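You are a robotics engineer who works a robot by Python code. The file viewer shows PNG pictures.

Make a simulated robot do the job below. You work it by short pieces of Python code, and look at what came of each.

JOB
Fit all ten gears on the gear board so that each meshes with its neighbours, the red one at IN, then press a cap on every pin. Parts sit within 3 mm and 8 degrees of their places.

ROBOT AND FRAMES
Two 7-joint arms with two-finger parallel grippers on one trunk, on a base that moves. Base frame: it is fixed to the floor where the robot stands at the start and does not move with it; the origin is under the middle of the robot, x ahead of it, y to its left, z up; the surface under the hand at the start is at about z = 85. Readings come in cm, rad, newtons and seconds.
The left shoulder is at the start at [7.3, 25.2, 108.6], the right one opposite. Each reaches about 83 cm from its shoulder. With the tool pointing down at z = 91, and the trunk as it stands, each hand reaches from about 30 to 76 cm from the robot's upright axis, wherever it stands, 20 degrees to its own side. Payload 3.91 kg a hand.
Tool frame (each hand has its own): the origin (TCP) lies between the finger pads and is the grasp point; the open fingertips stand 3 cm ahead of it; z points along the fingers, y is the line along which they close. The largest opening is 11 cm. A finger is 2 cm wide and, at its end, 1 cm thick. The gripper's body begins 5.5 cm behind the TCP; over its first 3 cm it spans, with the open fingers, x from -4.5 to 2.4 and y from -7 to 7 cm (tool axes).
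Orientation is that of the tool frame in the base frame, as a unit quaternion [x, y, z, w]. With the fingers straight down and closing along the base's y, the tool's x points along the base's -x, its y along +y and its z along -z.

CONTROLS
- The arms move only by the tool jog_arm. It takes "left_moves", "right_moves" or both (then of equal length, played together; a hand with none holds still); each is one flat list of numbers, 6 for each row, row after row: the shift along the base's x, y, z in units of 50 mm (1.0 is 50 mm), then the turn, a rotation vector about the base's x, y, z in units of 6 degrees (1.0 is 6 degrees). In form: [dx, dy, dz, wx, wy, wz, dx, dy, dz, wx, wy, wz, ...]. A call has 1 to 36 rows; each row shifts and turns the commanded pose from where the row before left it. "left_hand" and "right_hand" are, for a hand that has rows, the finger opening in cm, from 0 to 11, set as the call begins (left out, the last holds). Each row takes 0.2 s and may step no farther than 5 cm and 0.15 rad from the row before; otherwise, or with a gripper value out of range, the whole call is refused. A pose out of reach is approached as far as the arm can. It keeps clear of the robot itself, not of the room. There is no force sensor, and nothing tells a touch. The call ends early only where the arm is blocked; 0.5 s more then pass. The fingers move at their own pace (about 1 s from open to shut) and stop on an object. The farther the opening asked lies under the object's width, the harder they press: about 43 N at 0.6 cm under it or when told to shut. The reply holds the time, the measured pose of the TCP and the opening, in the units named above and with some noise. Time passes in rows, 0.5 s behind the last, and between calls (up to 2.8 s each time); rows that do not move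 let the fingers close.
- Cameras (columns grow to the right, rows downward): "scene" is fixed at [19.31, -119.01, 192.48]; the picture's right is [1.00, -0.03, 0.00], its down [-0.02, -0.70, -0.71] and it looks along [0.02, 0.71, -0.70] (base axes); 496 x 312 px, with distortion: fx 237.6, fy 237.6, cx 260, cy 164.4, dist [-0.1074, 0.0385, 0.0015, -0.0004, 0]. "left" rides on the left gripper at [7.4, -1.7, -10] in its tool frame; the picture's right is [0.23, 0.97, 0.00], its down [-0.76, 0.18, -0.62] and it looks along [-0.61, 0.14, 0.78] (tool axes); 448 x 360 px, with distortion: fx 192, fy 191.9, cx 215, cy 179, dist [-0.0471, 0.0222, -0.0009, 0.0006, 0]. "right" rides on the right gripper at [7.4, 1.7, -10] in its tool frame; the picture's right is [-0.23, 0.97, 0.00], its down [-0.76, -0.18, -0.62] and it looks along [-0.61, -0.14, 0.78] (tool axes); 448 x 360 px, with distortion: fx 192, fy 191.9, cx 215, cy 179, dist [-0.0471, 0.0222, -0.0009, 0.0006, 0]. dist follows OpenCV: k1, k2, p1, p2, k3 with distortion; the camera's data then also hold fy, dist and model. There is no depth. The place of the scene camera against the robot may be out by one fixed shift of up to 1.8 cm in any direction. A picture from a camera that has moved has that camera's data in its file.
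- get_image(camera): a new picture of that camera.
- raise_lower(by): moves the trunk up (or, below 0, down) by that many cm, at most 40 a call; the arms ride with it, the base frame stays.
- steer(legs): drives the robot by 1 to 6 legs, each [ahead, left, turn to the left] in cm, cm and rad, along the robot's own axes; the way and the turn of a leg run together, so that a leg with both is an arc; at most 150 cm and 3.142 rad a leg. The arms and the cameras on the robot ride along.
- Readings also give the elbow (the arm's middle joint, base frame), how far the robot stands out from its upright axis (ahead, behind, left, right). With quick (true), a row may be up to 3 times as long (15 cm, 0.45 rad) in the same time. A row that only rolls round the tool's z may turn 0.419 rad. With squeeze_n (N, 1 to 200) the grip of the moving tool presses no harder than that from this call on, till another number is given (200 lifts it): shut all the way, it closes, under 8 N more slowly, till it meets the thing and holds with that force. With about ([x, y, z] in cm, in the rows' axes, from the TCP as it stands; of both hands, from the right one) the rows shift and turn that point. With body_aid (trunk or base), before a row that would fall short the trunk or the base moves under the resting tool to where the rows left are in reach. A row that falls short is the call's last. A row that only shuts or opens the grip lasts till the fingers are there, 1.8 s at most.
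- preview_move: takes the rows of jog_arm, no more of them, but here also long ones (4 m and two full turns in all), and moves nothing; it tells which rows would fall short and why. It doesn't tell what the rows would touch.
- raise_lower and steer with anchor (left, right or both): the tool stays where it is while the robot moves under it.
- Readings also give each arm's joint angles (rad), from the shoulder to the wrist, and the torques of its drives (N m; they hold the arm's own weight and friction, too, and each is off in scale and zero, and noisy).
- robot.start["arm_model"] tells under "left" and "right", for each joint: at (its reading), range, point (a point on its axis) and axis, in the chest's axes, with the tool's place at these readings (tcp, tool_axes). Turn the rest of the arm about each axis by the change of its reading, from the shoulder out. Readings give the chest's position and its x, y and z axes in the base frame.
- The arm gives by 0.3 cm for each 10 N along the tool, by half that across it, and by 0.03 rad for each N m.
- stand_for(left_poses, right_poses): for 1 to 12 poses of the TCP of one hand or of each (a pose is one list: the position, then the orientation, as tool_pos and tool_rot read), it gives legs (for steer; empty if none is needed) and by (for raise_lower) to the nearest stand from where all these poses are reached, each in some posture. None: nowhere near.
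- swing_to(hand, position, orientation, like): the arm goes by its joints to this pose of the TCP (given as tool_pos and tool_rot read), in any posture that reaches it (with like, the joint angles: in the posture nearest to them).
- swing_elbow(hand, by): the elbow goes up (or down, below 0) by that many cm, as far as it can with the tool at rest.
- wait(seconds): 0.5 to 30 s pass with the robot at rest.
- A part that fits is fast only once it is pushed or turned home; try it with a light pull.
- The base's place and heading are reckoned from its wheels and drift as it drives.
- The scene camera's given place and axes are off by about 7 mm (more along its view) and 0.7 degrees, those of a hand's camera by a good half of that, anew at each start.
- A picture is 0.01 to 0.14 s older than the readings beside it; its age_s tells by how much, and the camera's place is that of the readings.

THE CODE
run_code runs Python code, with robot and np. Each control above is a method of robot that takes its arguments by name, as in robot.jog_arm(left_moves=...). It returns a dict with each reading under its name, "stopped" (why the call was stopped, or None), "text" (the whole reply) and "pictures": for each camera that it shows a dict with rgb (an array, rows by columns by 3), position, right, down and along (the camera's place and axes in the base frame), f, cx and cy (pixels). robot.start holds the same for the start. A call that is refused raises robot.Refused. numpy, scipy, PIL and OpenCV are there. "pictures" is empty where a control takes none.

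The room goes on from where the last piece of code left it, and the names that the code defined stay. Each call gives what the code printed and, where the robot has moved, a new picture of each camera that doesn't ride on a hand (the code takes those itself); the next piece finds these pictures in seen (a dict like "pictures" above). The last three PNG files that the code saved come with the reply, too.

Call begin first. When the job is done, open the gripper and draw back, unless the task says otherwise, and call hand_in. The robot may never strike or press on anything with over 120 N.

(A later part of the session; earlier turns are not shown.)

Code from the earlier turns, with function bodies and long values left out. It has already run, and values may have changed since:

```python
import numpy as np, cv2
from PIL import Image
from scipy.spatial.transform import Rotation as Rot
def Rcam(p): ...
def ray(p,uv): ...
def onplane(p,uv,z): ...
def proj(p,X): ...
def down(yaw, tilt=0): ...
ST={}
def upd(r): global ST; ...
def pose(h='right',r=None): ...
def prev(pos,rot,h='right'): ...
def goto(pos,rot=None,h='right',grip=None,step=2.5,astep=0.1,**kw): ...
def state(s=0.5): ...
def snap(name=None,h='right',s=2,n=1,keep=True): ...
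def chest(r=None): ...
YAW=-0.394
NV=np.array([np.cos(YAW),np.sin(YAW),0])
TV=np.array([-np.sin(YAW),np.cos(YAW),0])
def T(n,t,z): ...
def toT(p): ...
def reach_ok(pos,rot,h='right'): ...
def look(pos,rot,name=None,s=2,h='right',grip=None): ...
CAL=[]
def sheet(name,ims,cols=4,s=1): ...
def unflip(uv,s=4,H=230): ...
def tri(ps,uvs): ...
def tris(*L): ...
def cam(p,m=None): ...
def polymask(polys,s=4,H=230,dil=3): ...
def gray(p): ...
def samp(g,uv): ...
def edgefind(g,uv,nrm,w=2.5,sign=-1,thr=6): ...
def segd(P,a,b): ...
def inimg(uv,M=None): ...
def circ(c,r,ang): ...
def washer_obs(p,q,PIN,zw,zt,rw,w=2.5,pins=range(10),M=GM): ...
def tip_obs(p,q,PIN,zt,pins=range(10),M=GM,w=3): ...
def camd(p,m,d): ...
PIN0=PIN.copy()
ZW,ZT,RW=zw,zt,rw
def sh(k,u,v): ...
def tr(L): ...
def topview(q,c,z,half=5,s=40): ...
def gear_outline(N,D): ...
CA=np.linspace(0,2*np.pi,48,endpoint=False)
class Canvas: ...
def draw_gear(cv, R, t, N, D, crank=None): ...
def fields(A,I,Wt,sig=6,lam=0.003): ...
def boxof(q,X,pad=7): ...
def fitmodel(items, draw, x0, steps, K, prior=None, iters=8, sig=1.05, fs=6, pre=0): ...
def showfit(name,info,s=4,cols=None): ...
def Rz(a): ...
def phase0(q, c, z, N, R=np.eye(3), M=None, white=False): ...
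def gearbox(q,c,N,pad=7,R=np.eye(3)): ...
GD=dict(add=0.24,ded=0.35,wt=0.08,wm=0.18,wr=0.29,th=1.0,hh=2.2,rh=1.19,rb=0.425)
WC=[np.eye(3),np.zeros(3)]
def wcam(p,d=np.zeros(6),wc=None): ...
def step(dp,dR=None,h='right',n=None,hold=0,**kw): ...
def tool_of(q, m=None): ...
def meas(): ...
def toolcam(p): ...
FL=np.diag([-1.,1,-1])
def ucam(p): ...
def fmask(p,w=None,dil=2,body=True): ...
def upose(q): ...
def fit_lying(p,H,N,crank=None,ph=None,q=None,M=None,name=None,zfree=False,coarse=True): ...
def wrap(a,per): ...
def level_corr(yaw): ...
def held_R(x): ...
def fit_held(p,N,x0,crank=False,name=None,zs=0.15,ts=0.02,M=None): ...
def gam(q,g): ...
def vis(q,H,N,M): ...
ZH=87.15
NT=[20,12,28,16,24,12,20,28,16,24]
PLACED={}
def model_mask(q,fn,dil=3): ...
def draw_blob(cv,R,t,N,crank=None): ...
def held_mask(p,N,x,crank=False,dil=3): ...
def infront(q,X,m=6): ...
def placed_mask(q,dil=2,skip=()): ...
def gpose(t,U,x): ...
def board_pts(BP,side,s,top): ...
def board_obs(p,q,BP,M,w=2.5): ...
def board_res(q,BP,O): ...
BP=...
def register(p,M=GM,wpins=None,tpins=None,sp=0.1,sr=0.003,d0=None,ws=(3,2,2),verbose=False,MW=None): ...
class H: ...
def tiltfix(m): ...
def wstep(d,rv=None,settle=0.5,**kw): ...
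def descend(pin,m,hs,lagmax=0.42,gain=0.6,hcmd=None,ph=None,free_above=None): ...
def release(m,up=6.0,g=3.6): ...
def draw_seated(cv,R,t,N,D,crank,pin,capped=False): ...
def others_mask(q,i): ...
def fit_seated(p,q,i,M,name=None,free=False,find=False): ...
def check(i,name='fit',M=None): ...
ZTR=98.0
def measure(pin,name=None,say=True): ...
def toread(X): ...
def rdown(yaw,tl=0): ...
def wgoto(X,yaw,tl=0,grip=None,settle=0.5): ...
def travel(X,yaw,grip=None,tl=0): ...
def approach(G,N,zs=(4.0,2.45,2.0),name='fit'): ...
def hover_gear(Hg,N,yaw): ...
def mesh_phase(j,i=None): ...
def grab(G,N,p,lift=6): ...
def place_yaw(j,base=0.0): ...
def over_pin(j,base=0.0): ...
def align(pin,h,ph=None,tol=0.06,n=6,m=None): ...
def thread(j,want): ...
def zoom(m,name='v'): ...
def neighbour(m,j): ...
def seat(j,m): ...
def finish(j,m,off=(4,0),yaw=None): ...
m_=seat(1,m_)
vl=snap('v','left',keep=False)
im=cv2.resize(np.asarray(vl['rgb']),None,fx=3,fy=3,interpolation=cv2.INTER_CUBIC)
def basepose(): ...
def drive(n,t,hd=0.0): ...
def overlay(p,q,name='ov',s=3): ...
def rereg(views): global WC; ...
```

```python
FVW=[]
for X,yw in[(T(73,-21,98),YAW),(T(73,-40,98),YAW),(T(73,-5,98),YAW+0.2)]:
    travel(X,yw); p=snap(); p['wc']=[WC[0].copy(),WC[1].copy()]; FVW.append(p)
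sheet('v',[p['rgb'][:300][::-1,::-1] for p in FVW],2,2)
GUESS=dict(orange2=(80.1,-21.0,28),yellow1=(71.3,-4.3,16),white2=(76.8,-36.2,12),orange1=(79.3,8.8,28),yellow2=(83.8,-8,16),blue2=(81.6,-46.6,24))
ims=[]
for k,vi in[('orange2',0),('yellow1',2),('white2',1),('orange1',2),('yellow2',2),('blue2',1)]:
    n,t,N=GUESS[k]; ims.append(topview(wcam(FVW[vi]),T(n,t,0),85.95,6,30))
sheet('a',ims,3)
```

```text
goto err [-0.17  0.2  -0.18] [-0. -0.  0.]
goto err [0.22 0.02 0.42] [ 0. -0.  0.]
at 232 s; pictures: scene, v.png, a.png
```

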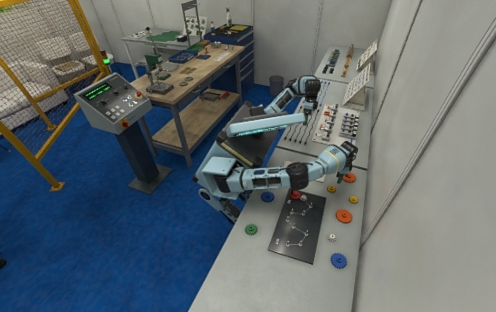

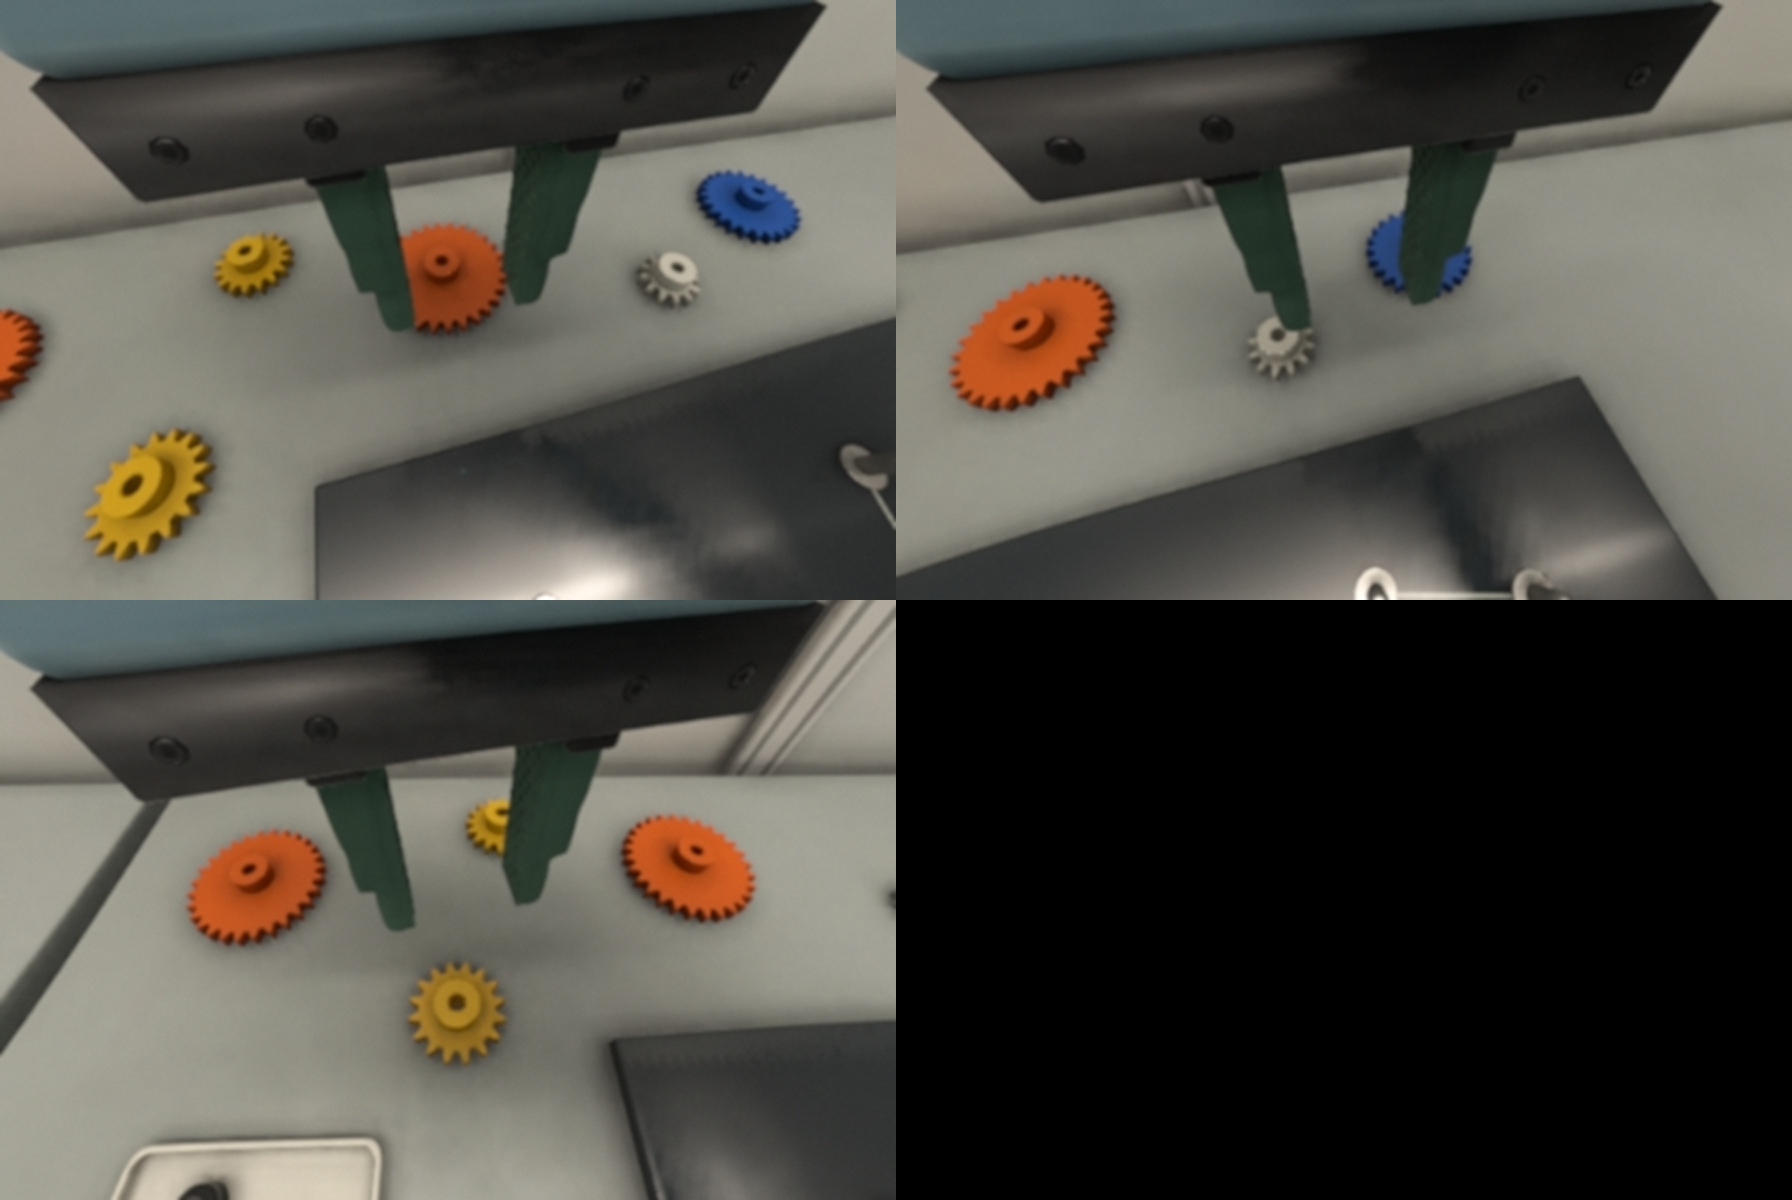

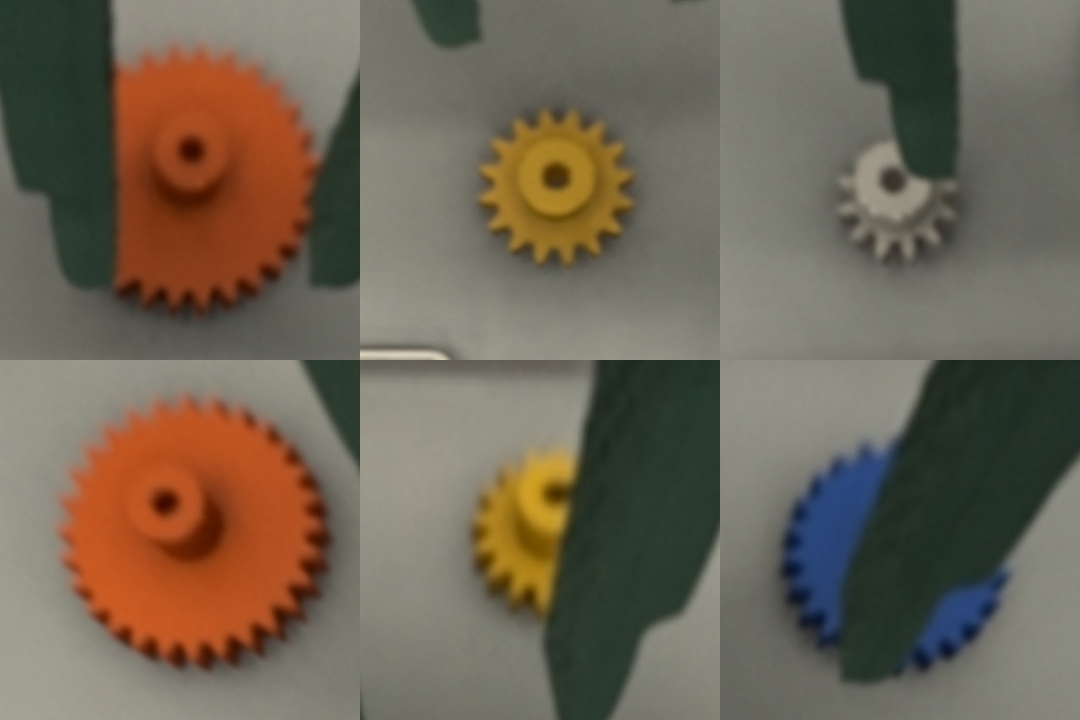

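```python
L=[(wcam(FVW[1]),unflip((1200-896,197),2,300)),(wcam(FVW[2]),unflip((747,772-600),2,300)),(cam(CAL[-1]),unflip((822,98)))]
A=[];b=[]
for q,uv in L:
    d=ray(q,uv)[0]; nn=np.array([-d[1],d[0]])/np.hypot(*d[:2]); A.append(nn); b.append(nn@q['position'][:2])
w=np.linalg.lstsq(np.array(A),np.array(b),rcond=None); print('wall strip',toT(np.r_[w[0],0]),w[1])
print('table back',toT(onplane(wcam(FVW[2]),unflip([(400,778-600),(200,781-600),(850,775-600)],2,300),84.95)))
G=hover_gear(T(80.1,-21.3,0),28,YAW)
G,p=approach(G,28)
```

```text
wall strip [ 90.33 -31.44   0.  ] [0.67]
table back [[ 90.5   -0.26  84.95]
 [ 90.74  17.3   84.95]
 [ 90.04 -40.73  84.95]]
goto err [-0.34  0.16  0.01] [ 0.  0. -0.]
goto err [ 0.28 -0.12 -0.07] [ 0.01  0.01 -0.  ]
gear at [ 80.39 -21.14  87.15] ph -3.0 [8.11]
rel [ 0.33  0.06 -8.03] z 95.14 cost [8.] move [ 0.39  0.05 -3.99]
rel [ 0.14  0.08 -3.89] z 91.0 cost [9.2] move [ 0.15  0.07 -1.4 ]
rel [-0.06  0.03 -2.44] z 89.72 cost [9.1] move [-0.05  0.02 -0.57]
rel [-0.01 -0.   -2.14] z 89.29 89.25 cost [8.] tilt [ 0.01 -0.  ]
at 239 s; pictures: scene, fit0.png, v.png, fit.png
```

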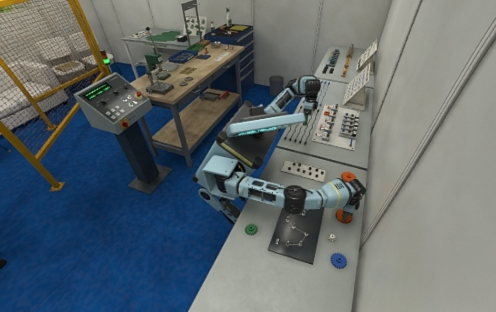

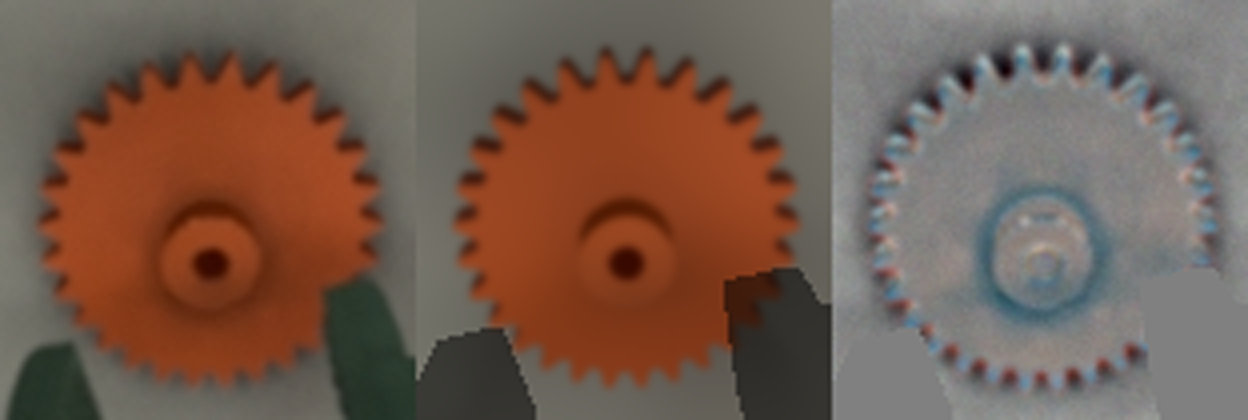

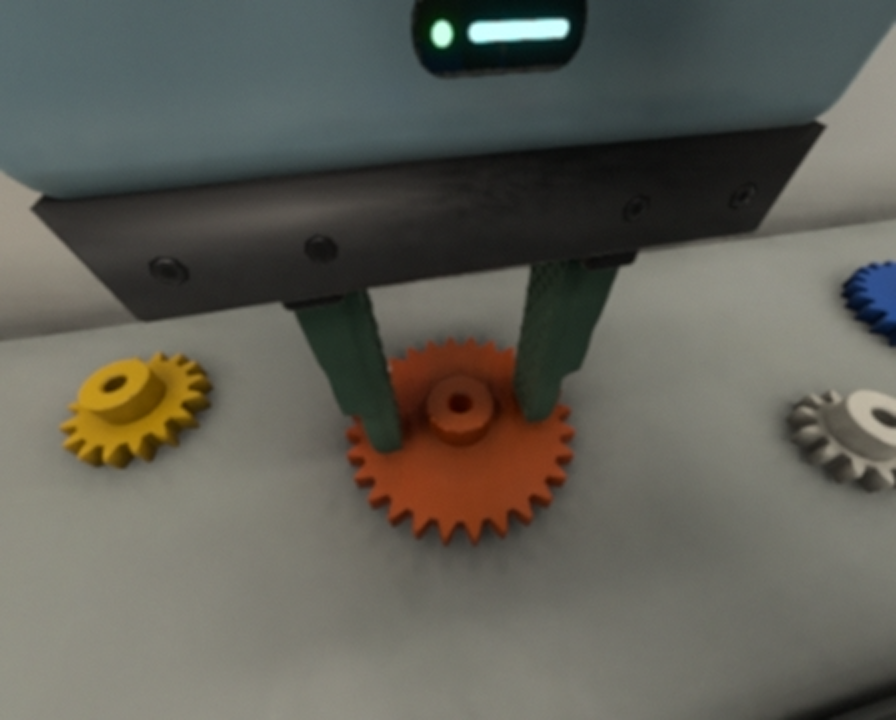

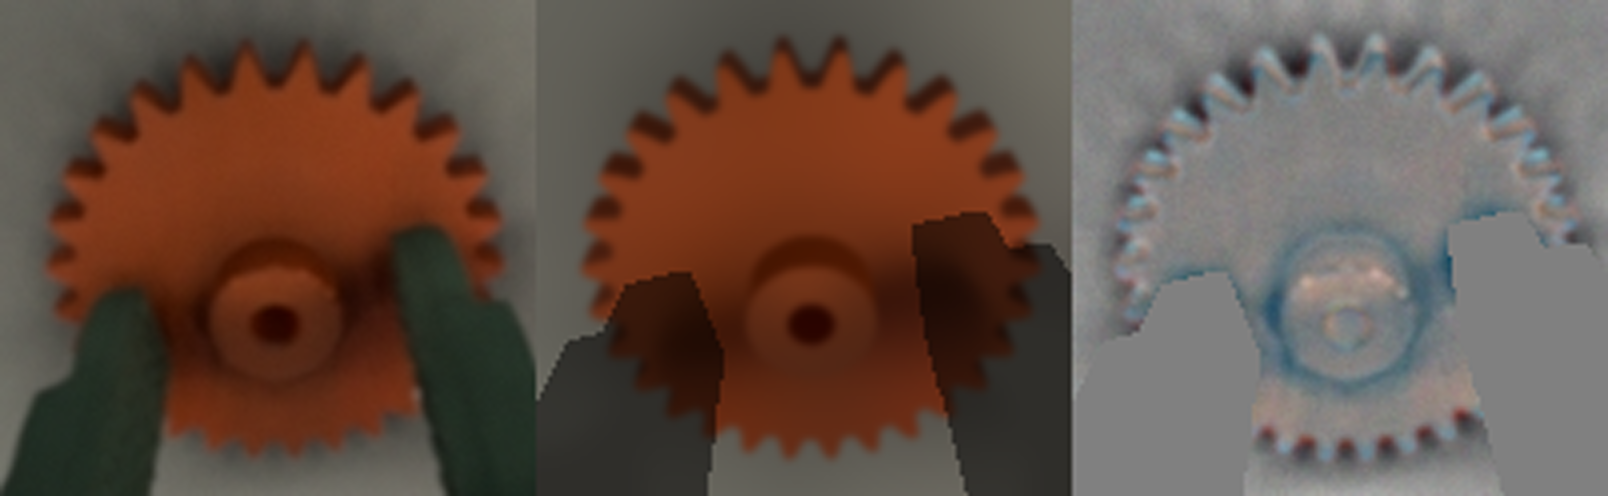

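```python
def fit_held(p,N,x0,crank=False,name=None,zs=0.15,ts=0.02,M=None):
    q=ucam(p); M=fmask(p) if M is None else M
    def dr(cv,x,j): draw_gear(cv,held_R(x),x[:3],N,GD,x[6]-x[5] if crank else None)
    x0=np.array(x0,float)
    x,info=fitmodel([(q,gearbox(q,x0[:3],N),M)],dr,x0,[.03,.03,.06,.015,.015,.01,.02*crank],6+crank,iters=12,prior=(x0,[1,1,zs,ts,ts,1,1]))
    if name: showfit(name,info,4)
    return x,info
def grab(G,N,p,lift=6):
    t,U=upose(wcam(p)); r=U.T@(G[:3]-t); yw=np.arctan2(U[1,0],U[0,0])
    zg=0.5*(r[2]+G[2]-pose()[0][2]); ry=0.5*(U[2,0]+(pose()[1].as_matrix()@FL)[2,0])
    step([0,0,0],hold=5,grip=0); print('grip',ST['right_grip_width'])
    step([0,0,1.5]); step([0,0,lift-1.5],n=3); state(0.5); print('grip',ST['right_grip_width'])
    if not 2.05<ST['right_grip_width']<2.5: raise RuntimeError('grip')
    p=snap('v',keep=False)
    x0=np.r_[r[0],0,zg,0,0.7*ry,G[3]-yw,0]
    x,info=fit_held(gam(p,1.6),N,x0,False,None,zs=0.005,ts=0.001); print('held',x0.round(3).tolist(),'\n ->',x.round(3).tolist(),info['cost'])
    x2,info=fit_held(gam(p,1.6),N,x,False,None,zs=1,ts=0.02); print(' free',x2.round(3).tolist(),info['cost'])
    H.N=N; H.x=x; H.mask=held_mask(p,N,x); H.zg=zg
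    return x
grab(G,28,p)
m_,want,xb=over_pin(2)
```

```text
grip 2.28
grip 2.28
held [-0.011, 0.0, -2.122, 0.0, 0.003, 0.337, 0.0] 
 -> [0.024, -0.026, -2.11, -0.001, 0.004, 0.344, 0.0] [7.51]
 free [-0.009, -0.007, -2.034, -0.009, -0.002, 0.343, 0.0] [7.43]
yaw off 3.3
err mm [0.96 0.36] above seat 4.63 tilt [ 6. -1.] ph 1.0 | n 6 5 43 0.1 [0.16 0.11 0.12]
 board fixed z [0.005, -0.016, -2.095, -0.001, 0.005, 0.346, 0.0] [14.94]
 board free [-0.017, -0.012, -2.038, -0.0, 0.013, 0.346, 0.0] [14.8]
at 247 s; pictures: scene, v.png, fit.png
```

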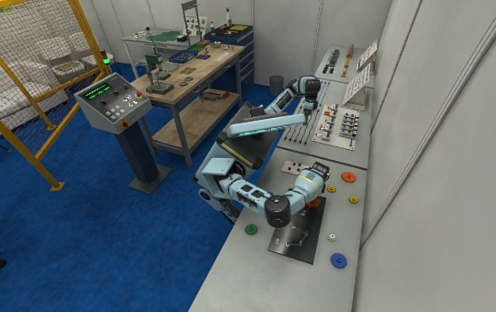

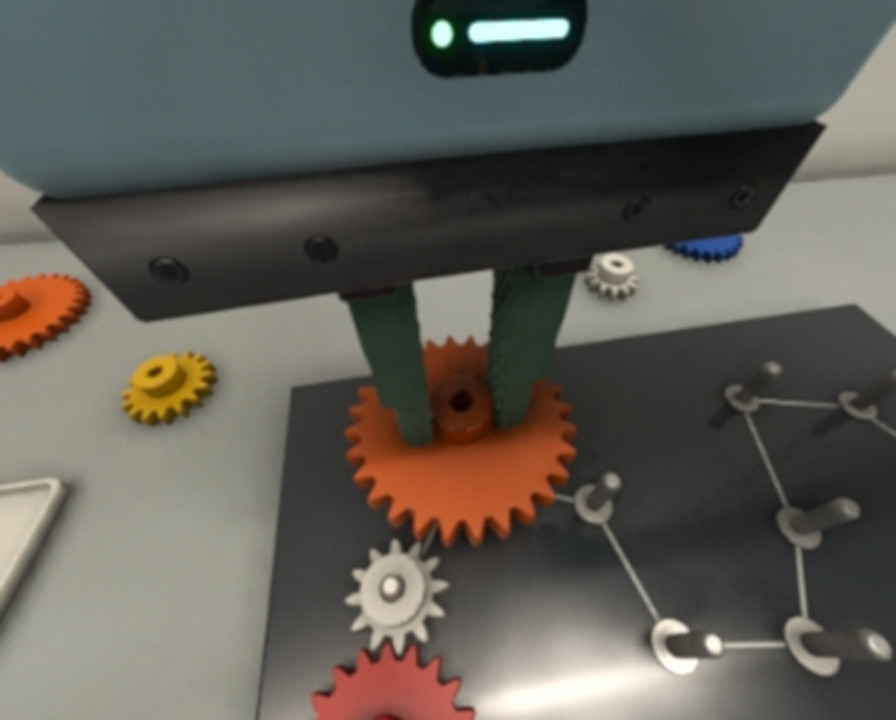

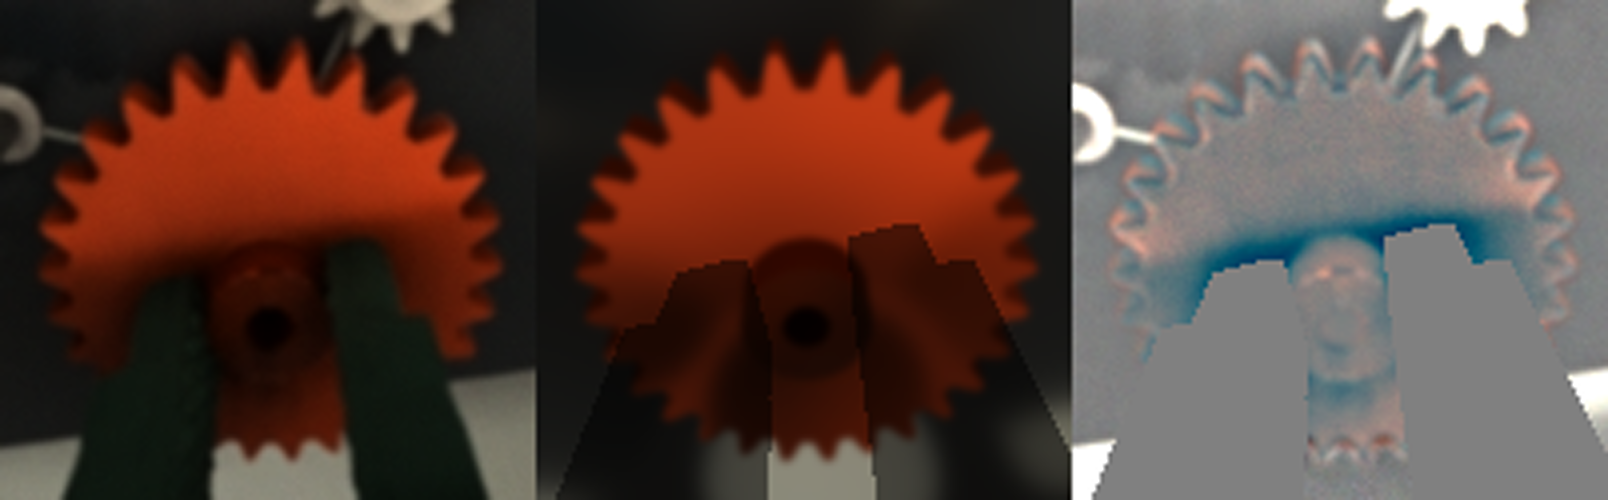

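```python
H.x=0.5*(H.x+xb)
m_=thread(2,want); zoom(m_); xn=neighbour(m_,2)
```

```text
err mm [1.15 0.32] above seat 4.64 tilt [ 7. -2.] ph 1.0 | n 6 5 43 0.1 [0.16 0.11 0.12]
err mm [0.33 0.91] above seat 3.64 tilt [-2. -5.] ph 0.6 | n 6 4 43 0.11 [0.14 0.1  0.1 ]
err mm [-0.62  0.79] above seat 3.59 tilt [-3. -1.] ph 0.2 | n 6 4 43 0.09 [0.14 0.1  0.1 ]
err mm [-0.24 -0.14] above seat 3.65 tilt [-3. -0.] ph 0.7 | n 6 4 42 0.09 [0.14 0.1  0.11]
cmd 3.37 err mm [0.6  0.26] above seat 3.38 tilt [-3. -1.] ph 0.2 | n 6 4 43 0.08 [0.14 0.09 0.1 ]
cmd 3.12 err mm [0.33 0.65] above seat 3.09 tilt [-3. -0.] ph 0.7 | n 6 4 44 0.11 [0.13 0.09 0.1 ]
cmd 2.87 err mm [-0.59  0.35] above seat 2.87 tilt [-4. -1.] ph 0.2 | n 6 3 44 0.1 [0.13 0.09 0.1 ]
cmd 2.57 err mm [-0.54 -0.02] above seat 2.59 tilt [ 1. -0.] ph 0.7 | n 6 3 44 0.09 [0.13 0.09 0.1 ]
cmd 2.17 err mm [-0.59 -0.1 ] above seat 2.21 tilt [-3. -1.] ph 0.2 | n 6 3 44 0.09 [0.12 0.09 0.09]
cmd 1.70 err mm [-0.58 -0.11] above seat 1.69 tilt [-2. -1.] ph 0.7 | n 6 3 44 0.08 [0.11 0.09 0.09]
cmd 1.30 err mm [-0.59 -0.03] above seat 1.36 tilt [-3. -1.] ph 0.7 | n 5 3 45 0.07 [0.11 0.08 0.09]
neighbour z 0.24 phase -23.5 (was -23.3) [32.]
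at 258 s; pictures: scene, v.png, fit.png
```

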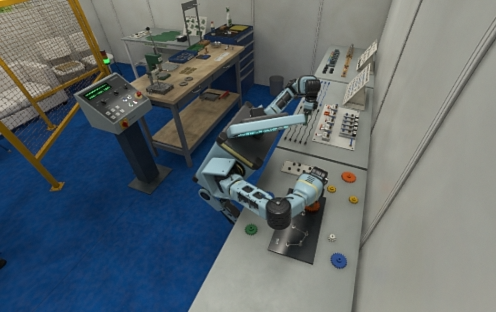

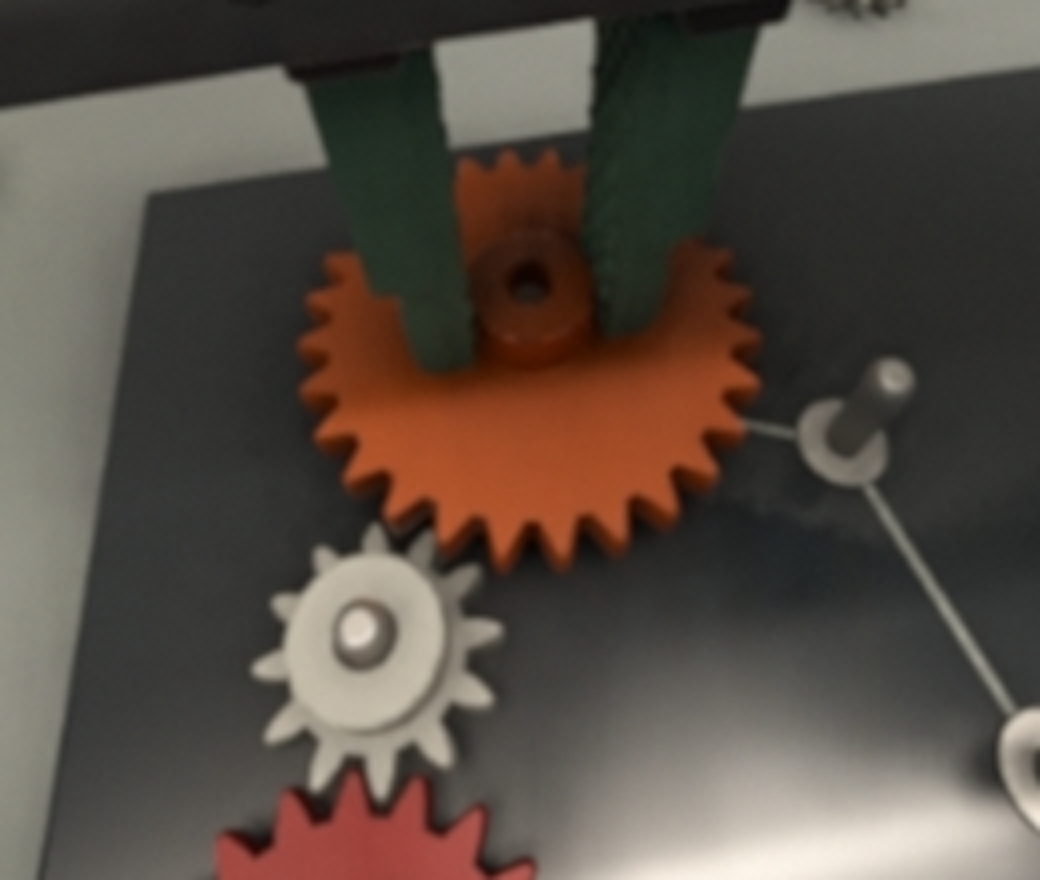

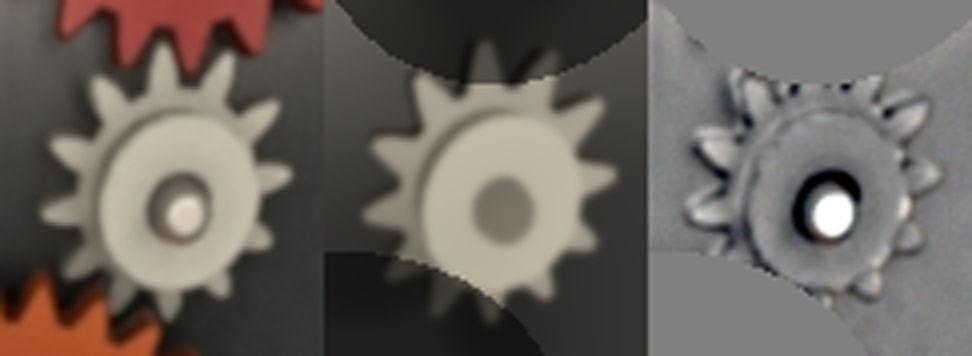

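```python
m_=seat(2,m_); finish(2,m_,off=(3,0)); H.N=0
Image.open('v.png').save('chk.png')
G=hover_gear(T(71.1,-4.85,0),16,YAW)
G,p=approach(G,16)
Image.open('chk.png').save('chk.png')
```

```text
cmd 0.95 err mm [-0.6  -0.12] above seat 0.92 tilt [1. 1.] ph 0.7 | n 5 3 48 0.06 [0.1  0.08 0.08]
cmd 0.70 err mm [-0.57 -0.11] above seat 0.72 tilt [2. 2.] ph 0.7 | n 5 2 47 0.08 [0.1  0.08 0.08]
cmd 0.35 err mm [-0.66 -0.14] above seat 0.40 tilt [1. 1.] ph 0.6 | n 5 3 44 0.08 [0.1  0.08 0.08]
cmd 0.05 err mm [-0.66 -0.07] above seat 0.11 tilt [1. 0.] ph 0.6 | n 4 3 42 0.08 [0.1  0.08 0.08]
cmd -0.20 err mm [-0.63 -0.09] above seat 0.05 tilt [-1.  1.] ph 0.6 | n 4 3 41 0.08 [0.1  0.08 0.08]
gear 2 z off 0.23 phase 0.5 (was 0.6) [11.4]
mesh error deg 0.1
goto err [ 0.07 -0.31  0.19] [ 0.   -0.01  0.  ]
goto err [-0.15  0.21 -0.18] [-0.01  0.01  0.  ]
gear at [71.09 -4.82 87.15] ph 9.2 [10.94]
rel [-0.28  0.14 -7.93] z 95.11 cost [11.6] move [-0.26  0.19 -3.96]
rel [-0.11 -0.15 -3.93] z 91.08 cost [11.8] move [-0.1  -0.12 -1.48]
rel [ 0.11 -0.07 -2.44] z 89.61 cost [12.] move [ 0.12 -0.05 -0.46]
rel [-0.06  0.1  -2.02] z 89.17 89.26 cost [11.7] tilt [0.   0.01]
at 275 s; pictures: scene, v.png, fit.png, chk.png
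```

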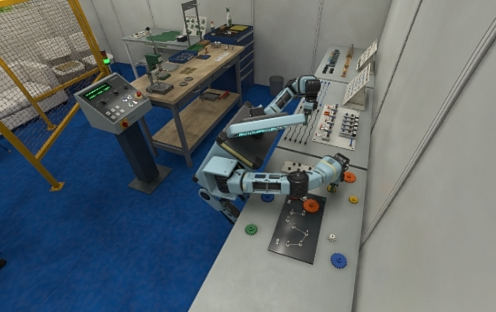

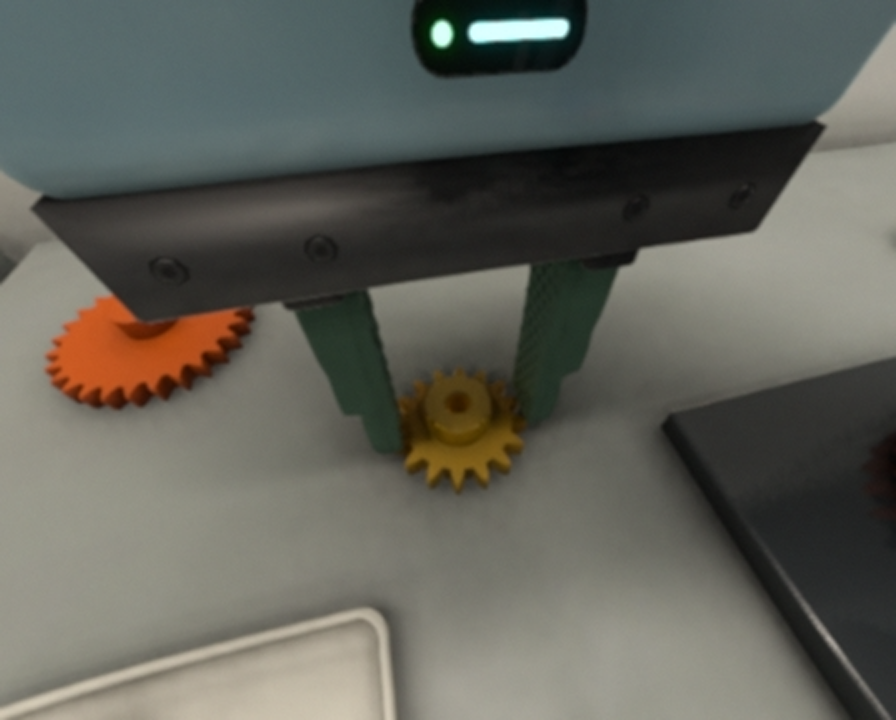

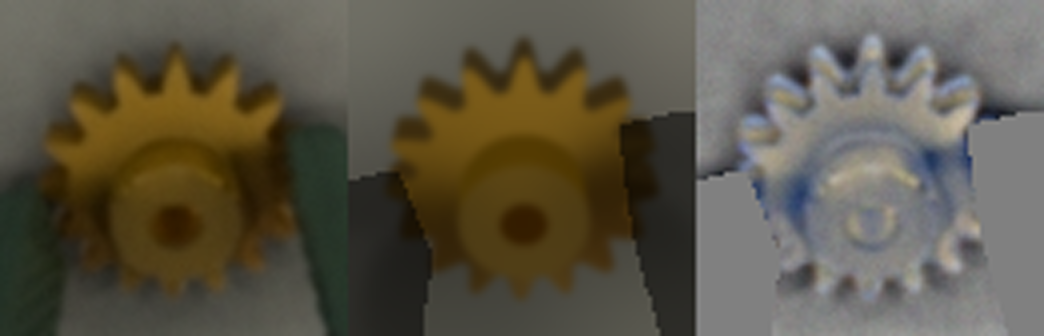

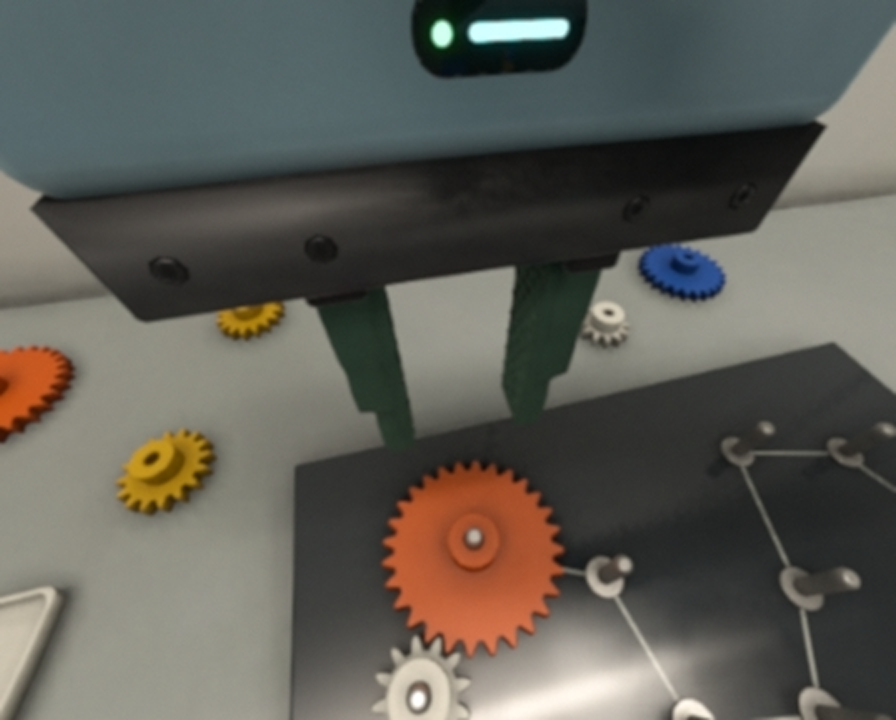

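```python
def carry_thread(G,N,p,j,base=0.0,pre=None):
    grab(G,N,p)
    if pre: pre()
    m,want,xb=over_pin(j,base)
    if np.linalg.norm((xb-H.x)[:2])>0.12 or abs(xb[5]-H.x[5])>0.03: raise RuntimeError('held fits differ')
    H.x=0.5*(H.x+xb); H.x[0]-=0.03
    m=thread(j,want); zoom(m); neighbour(m,j)
    return m,want
m_,want=carry_thread(G,16,p,3)
```

```text
grip 2.22
grip 2.22
held [-0.064, 0.0, -2.067, 0.0, 0.001, 0.553, 0.0] 
 -> [-0.056, -0.019, -2.065, -0.0, 0.001, 0.554, 0.0] [9.52]
 free [-0.078, -0.004, -2.003, -0.006, 0.009, 0.554, 0.0] [9.58]
yaw off 9.3
goto err [ 0.24 -0.13 -0.19] [0. 0. 0.]
err mm [ 1.08 -1.35] above seat 4.57 tilt [ 1. -1.] ph 18.6 | n 6 3 65 0.08 [0.11 0.08 0.07]
 board fixed z [-0.118, -0.026, -2.064, -0.0, 0.001, 0.548, 0.0] [16.82]
 board free [-0.28, 0.032, -1.755, -0.016, -0.017, 0.55, 0.0] [16.39]
err mm [ 1.69 -1.22] above seat 4.57 tilt [ 1. -1.] ph 18.4 | n 6 3 65 0.09 [0.11 0.08 0.07]
err mm [1.78 0.5 ] above seat 3.58 tilt [ 1. -2.] ph 18.4 | n 6 3 63 0.09 [0.09 0.07 0.06]
err mm [0.86 0.13] above seat 3.58 tilt [ 1. -2.] ph 18.4 | n 6 3 62 0.08 [0.09 0.07 0.06]
err mm [0.2  0.32] above seat 3.57 tilt [ 1. -1.] ph 18.4 | n 6 3 62 0.09 [0.09 0.07 0.06]
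cmd 3.37 err mm [-0.53 -0.95] above seat 3.34 tilt [ 1. -1.] ph 18.4 | n 6 4 62 0.08 [0.09 0.07 0.06]
cmd 3.12 err mm [-0.91  0.  ] above seat 3.12 tilt [ 1. -1.] ph 18.4 | n 6 4 61 0.09 [0.09 0.07 0.06]
cmd 2.87 err mm [ 0.37 -0.54] above seat 2.91 tilt [ 2. -1.] ph 18.5 | n 6 4 60 0.08 [0.09 0.07 0.06]
cmd 2.57 err mm [0.41 0.11] above seat 2.60 tilt [ 3. -2.] ph 18.4 | n 6 3 59 0.09 [0.09 0.07 0.06]
cmd 2.17 err mm [0.47 0.17] above seat 2.18 tilt [ 2. -2.] ph 18.5 | n 5 4 55 0.08 [0.09 0.07 0.06]
cmd 1.70 err mm [0.43 0.09] above seat 1.67 tilt [ 1. -2.] ph 18.5 | n 5 4 48 0.09 [0.09 0.07 0.06]
cmd 1.30 err mm [0.42 0.11] above seat 1.30 tilt [ 1. -2.] ph 18.4 | n 5 4 47 0.08 [0.08 0.07 0.06]
neighbour z 0.16 phase 0.6 (was 0.5) [12.1]
at 295 s; pictures: scene, v.png, fit.png
```

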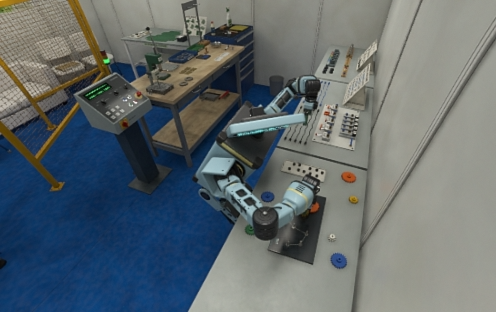

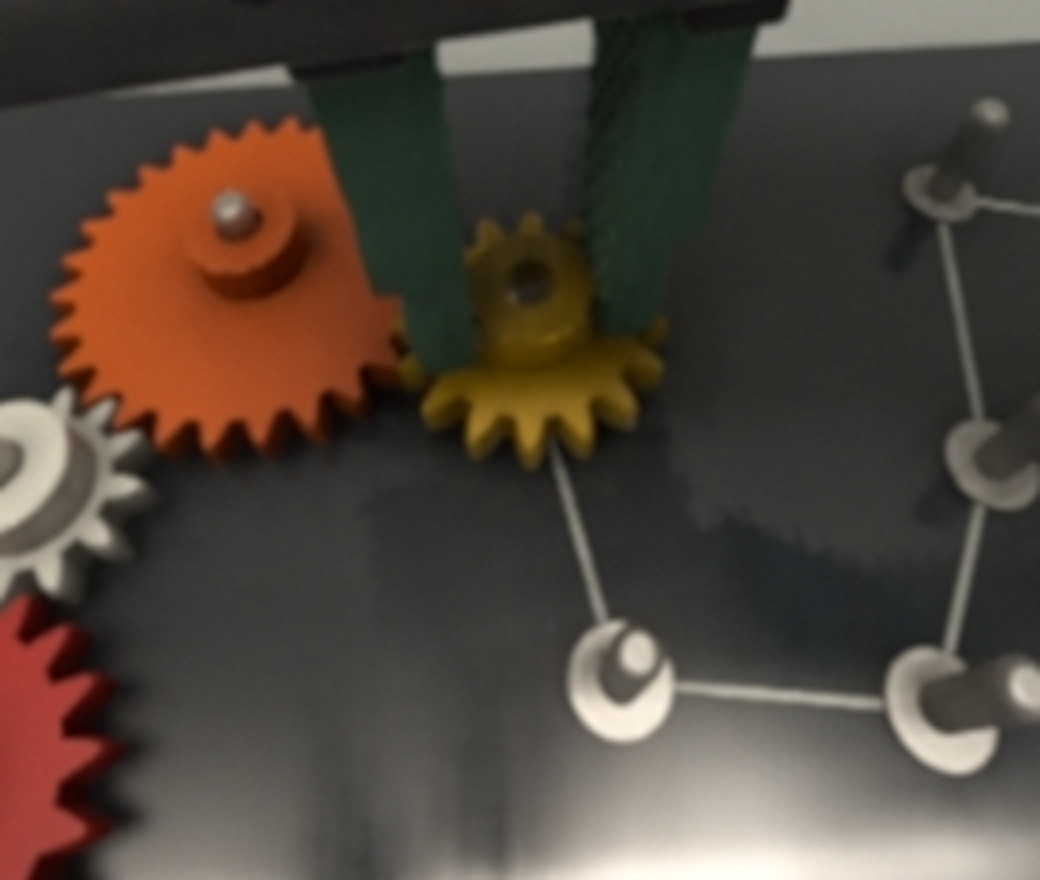

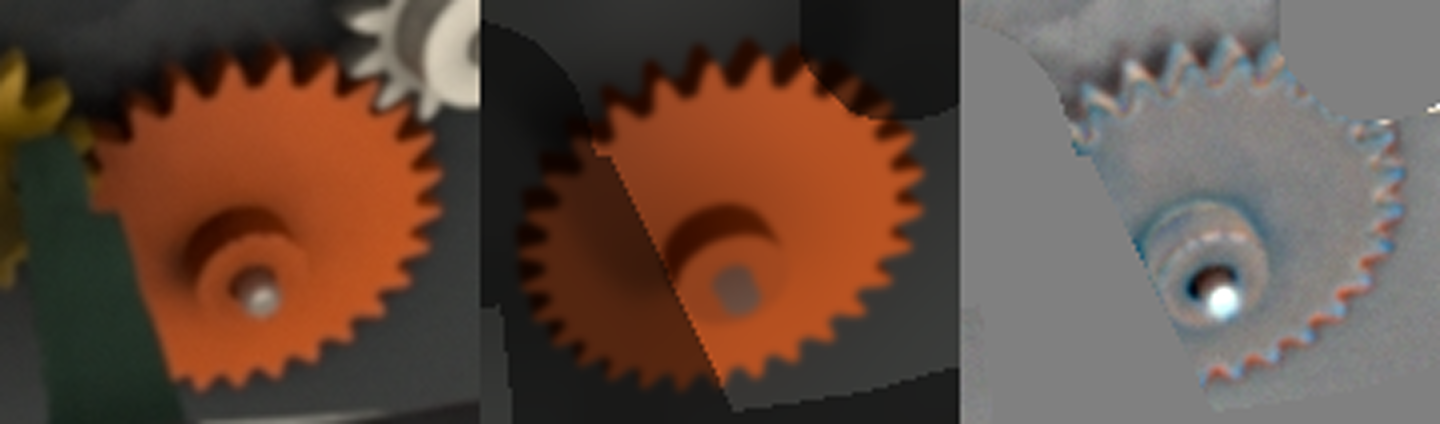

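```python
m_=seat(3,m_); finish(3,m_,off=(3,0)); H.N=0
Image.open('v.png').save('chk.png')
print(toT(onplane(wcam(FVW[0]),unflip((758,190),2,300),ZH)),toT(onplane(wcam(FVW[0]),unflip((678,267),2,300),ZH)),toT(onplane(wcam(FVW[0]),unflip((245,251),2,300),ZH)),toT(onplane(wcam(FVW[2]),unflip((248,269),2,300),ZH)))
Hb=onplane(wcam(FVW[0]),unflip((758,190),2,300),ZH)[0]
for z in(98,89): print(prev(toread(np.r_[Hb[:2],z]),rdown(YAW-0.1)))
```

```text
cmd 0.95 err mm [0.45 0.08] above seat 0.98 tilt [ 5. -0.] ph 18.5 | n 5 4 44 0.07 [0.08 0.07 0.06]
cmd 0.70 err mm [0.49 0.21] above seat 0.80 tilt [ 8. -2.] ph 18.5 | n 5 3 40 0.08 [0.08 0.06 0.06]
cmd 0.35 err mm [0.55 0.24] above seat 0.38 tilt [ 9. -2.] ph 18.5 | n 5 4 24 0.11 [0.08 0.07 0.06]
cmd 0.05 err mm [0.55 0.28] above seat 0.09 tilt [ 6. -3.] ph 18.5 | n 5 4 17 0.12 [0.08 0.07 0.06]
cmd -0.20 err mm [0.53 0.27] above seat 0.08 tilt [ 3. -2.] ph 18.5 | n 5 3 19 0.12 [0.08 0.07 0.06]
gear 3 z off 0.28 phase 18.7 (was 18.5) [18.6]
mesh error deg 0.3
[[ 81.18 -46.78  87.15]] [[ 76.12 -36.32  87.15]] [[84.   -8.47 87.15]] [[79.68  8.51 87.15]]
every row is in reach
every row is in reach
at 306 s; pictures: scene, v.png, fit.png, chk.png
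```

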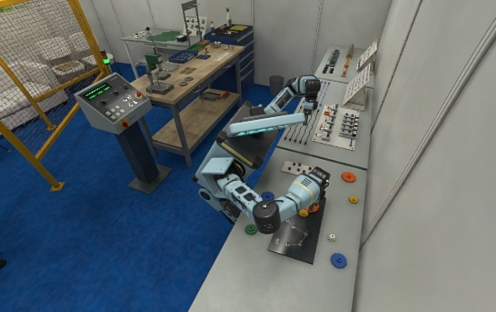

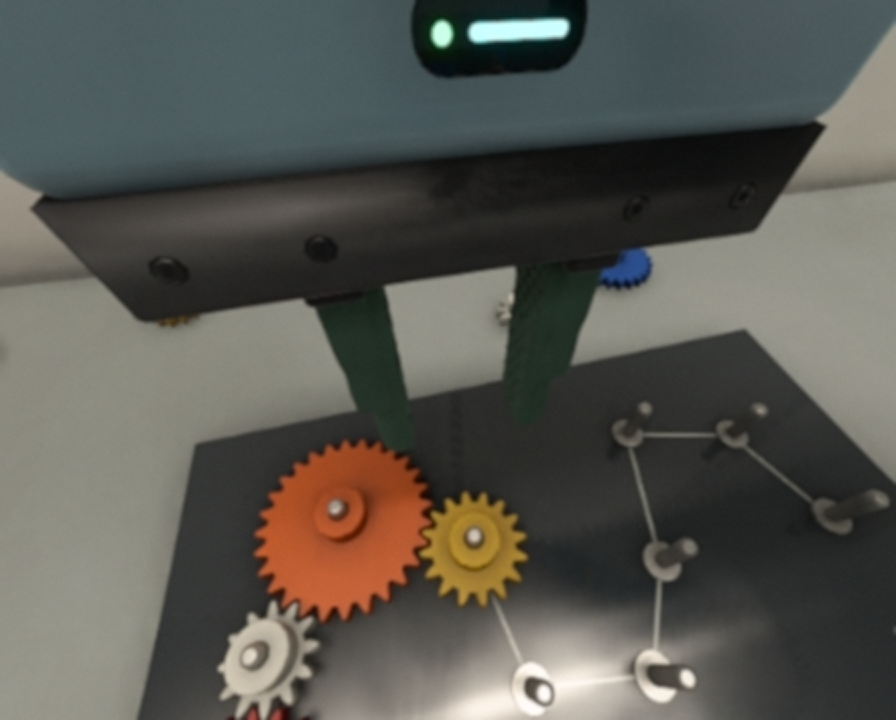

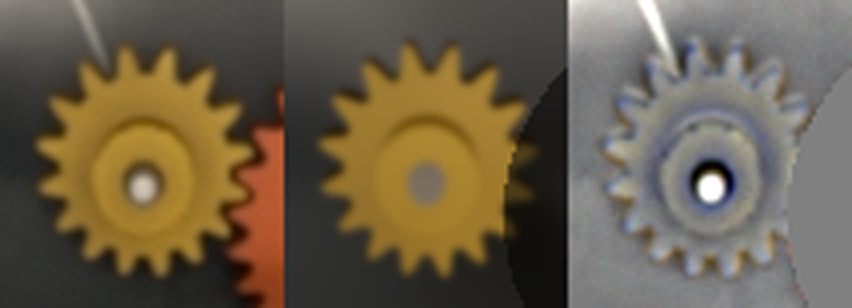

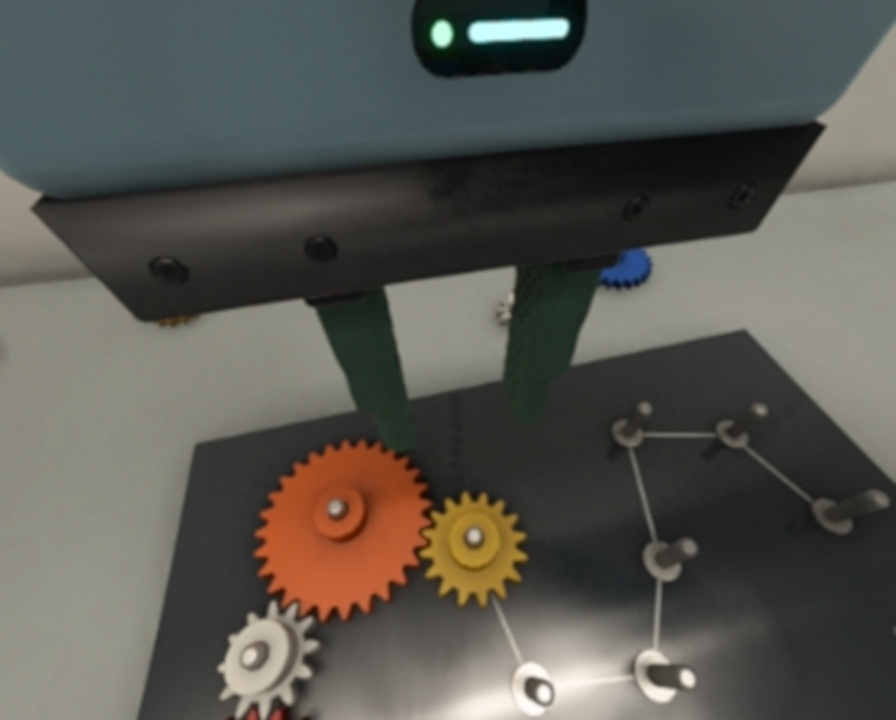

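```python
def carry_thread(G,N,p,j,base=0.0,pre=None):
    grab(G,N,p)
    if pre: pre()
    m,want,xb=over_pin(j,base)
    if np.linalg.norm((xb-H.x)[:2])>0.12 or abs(xb[5]-H.x[5])>0.03: raise RuntimeError('held fits differ')
    H.x=0.5*(H.x+xb); H.x[0]-=0.015
    m=thread(j,want); zoom(m); neighbour(m,j)
    return m,want
G=hover_gear(Hb,24,YAW)
G,p=approach(G,24); print(ST['stands out'],ST['right_joint angles'])
```

```text
gear at [ 81.21 -46.61  87.15] ph -4.8 [7.28]
rel [-0.02 -0.06 -7.9 ] z 95.0 cost [6.9] move [ 0.   -0.1  -3.85]
rel [-0.1   0.05 -3.83] z 91.05 cost [7.5] move [-0.1   0.03 -1.45]
rel [ 0.08  0.04 -2.48] z 89.62 cost [7.7] move [ 0.09  0.03 -0.47]
rel [-0.02 -0.01 -2.08] z 89.23 89.22 cost [7.1] tilt [ 0. -0.]
[71.4, 30.6, 61.8, 47.7] [2.173, 0.581, -1.758, 0.902, 1.703, -1.489, 0.316]
at 313 s; pictures: scene, fit0.png, v.png, fit.png
```

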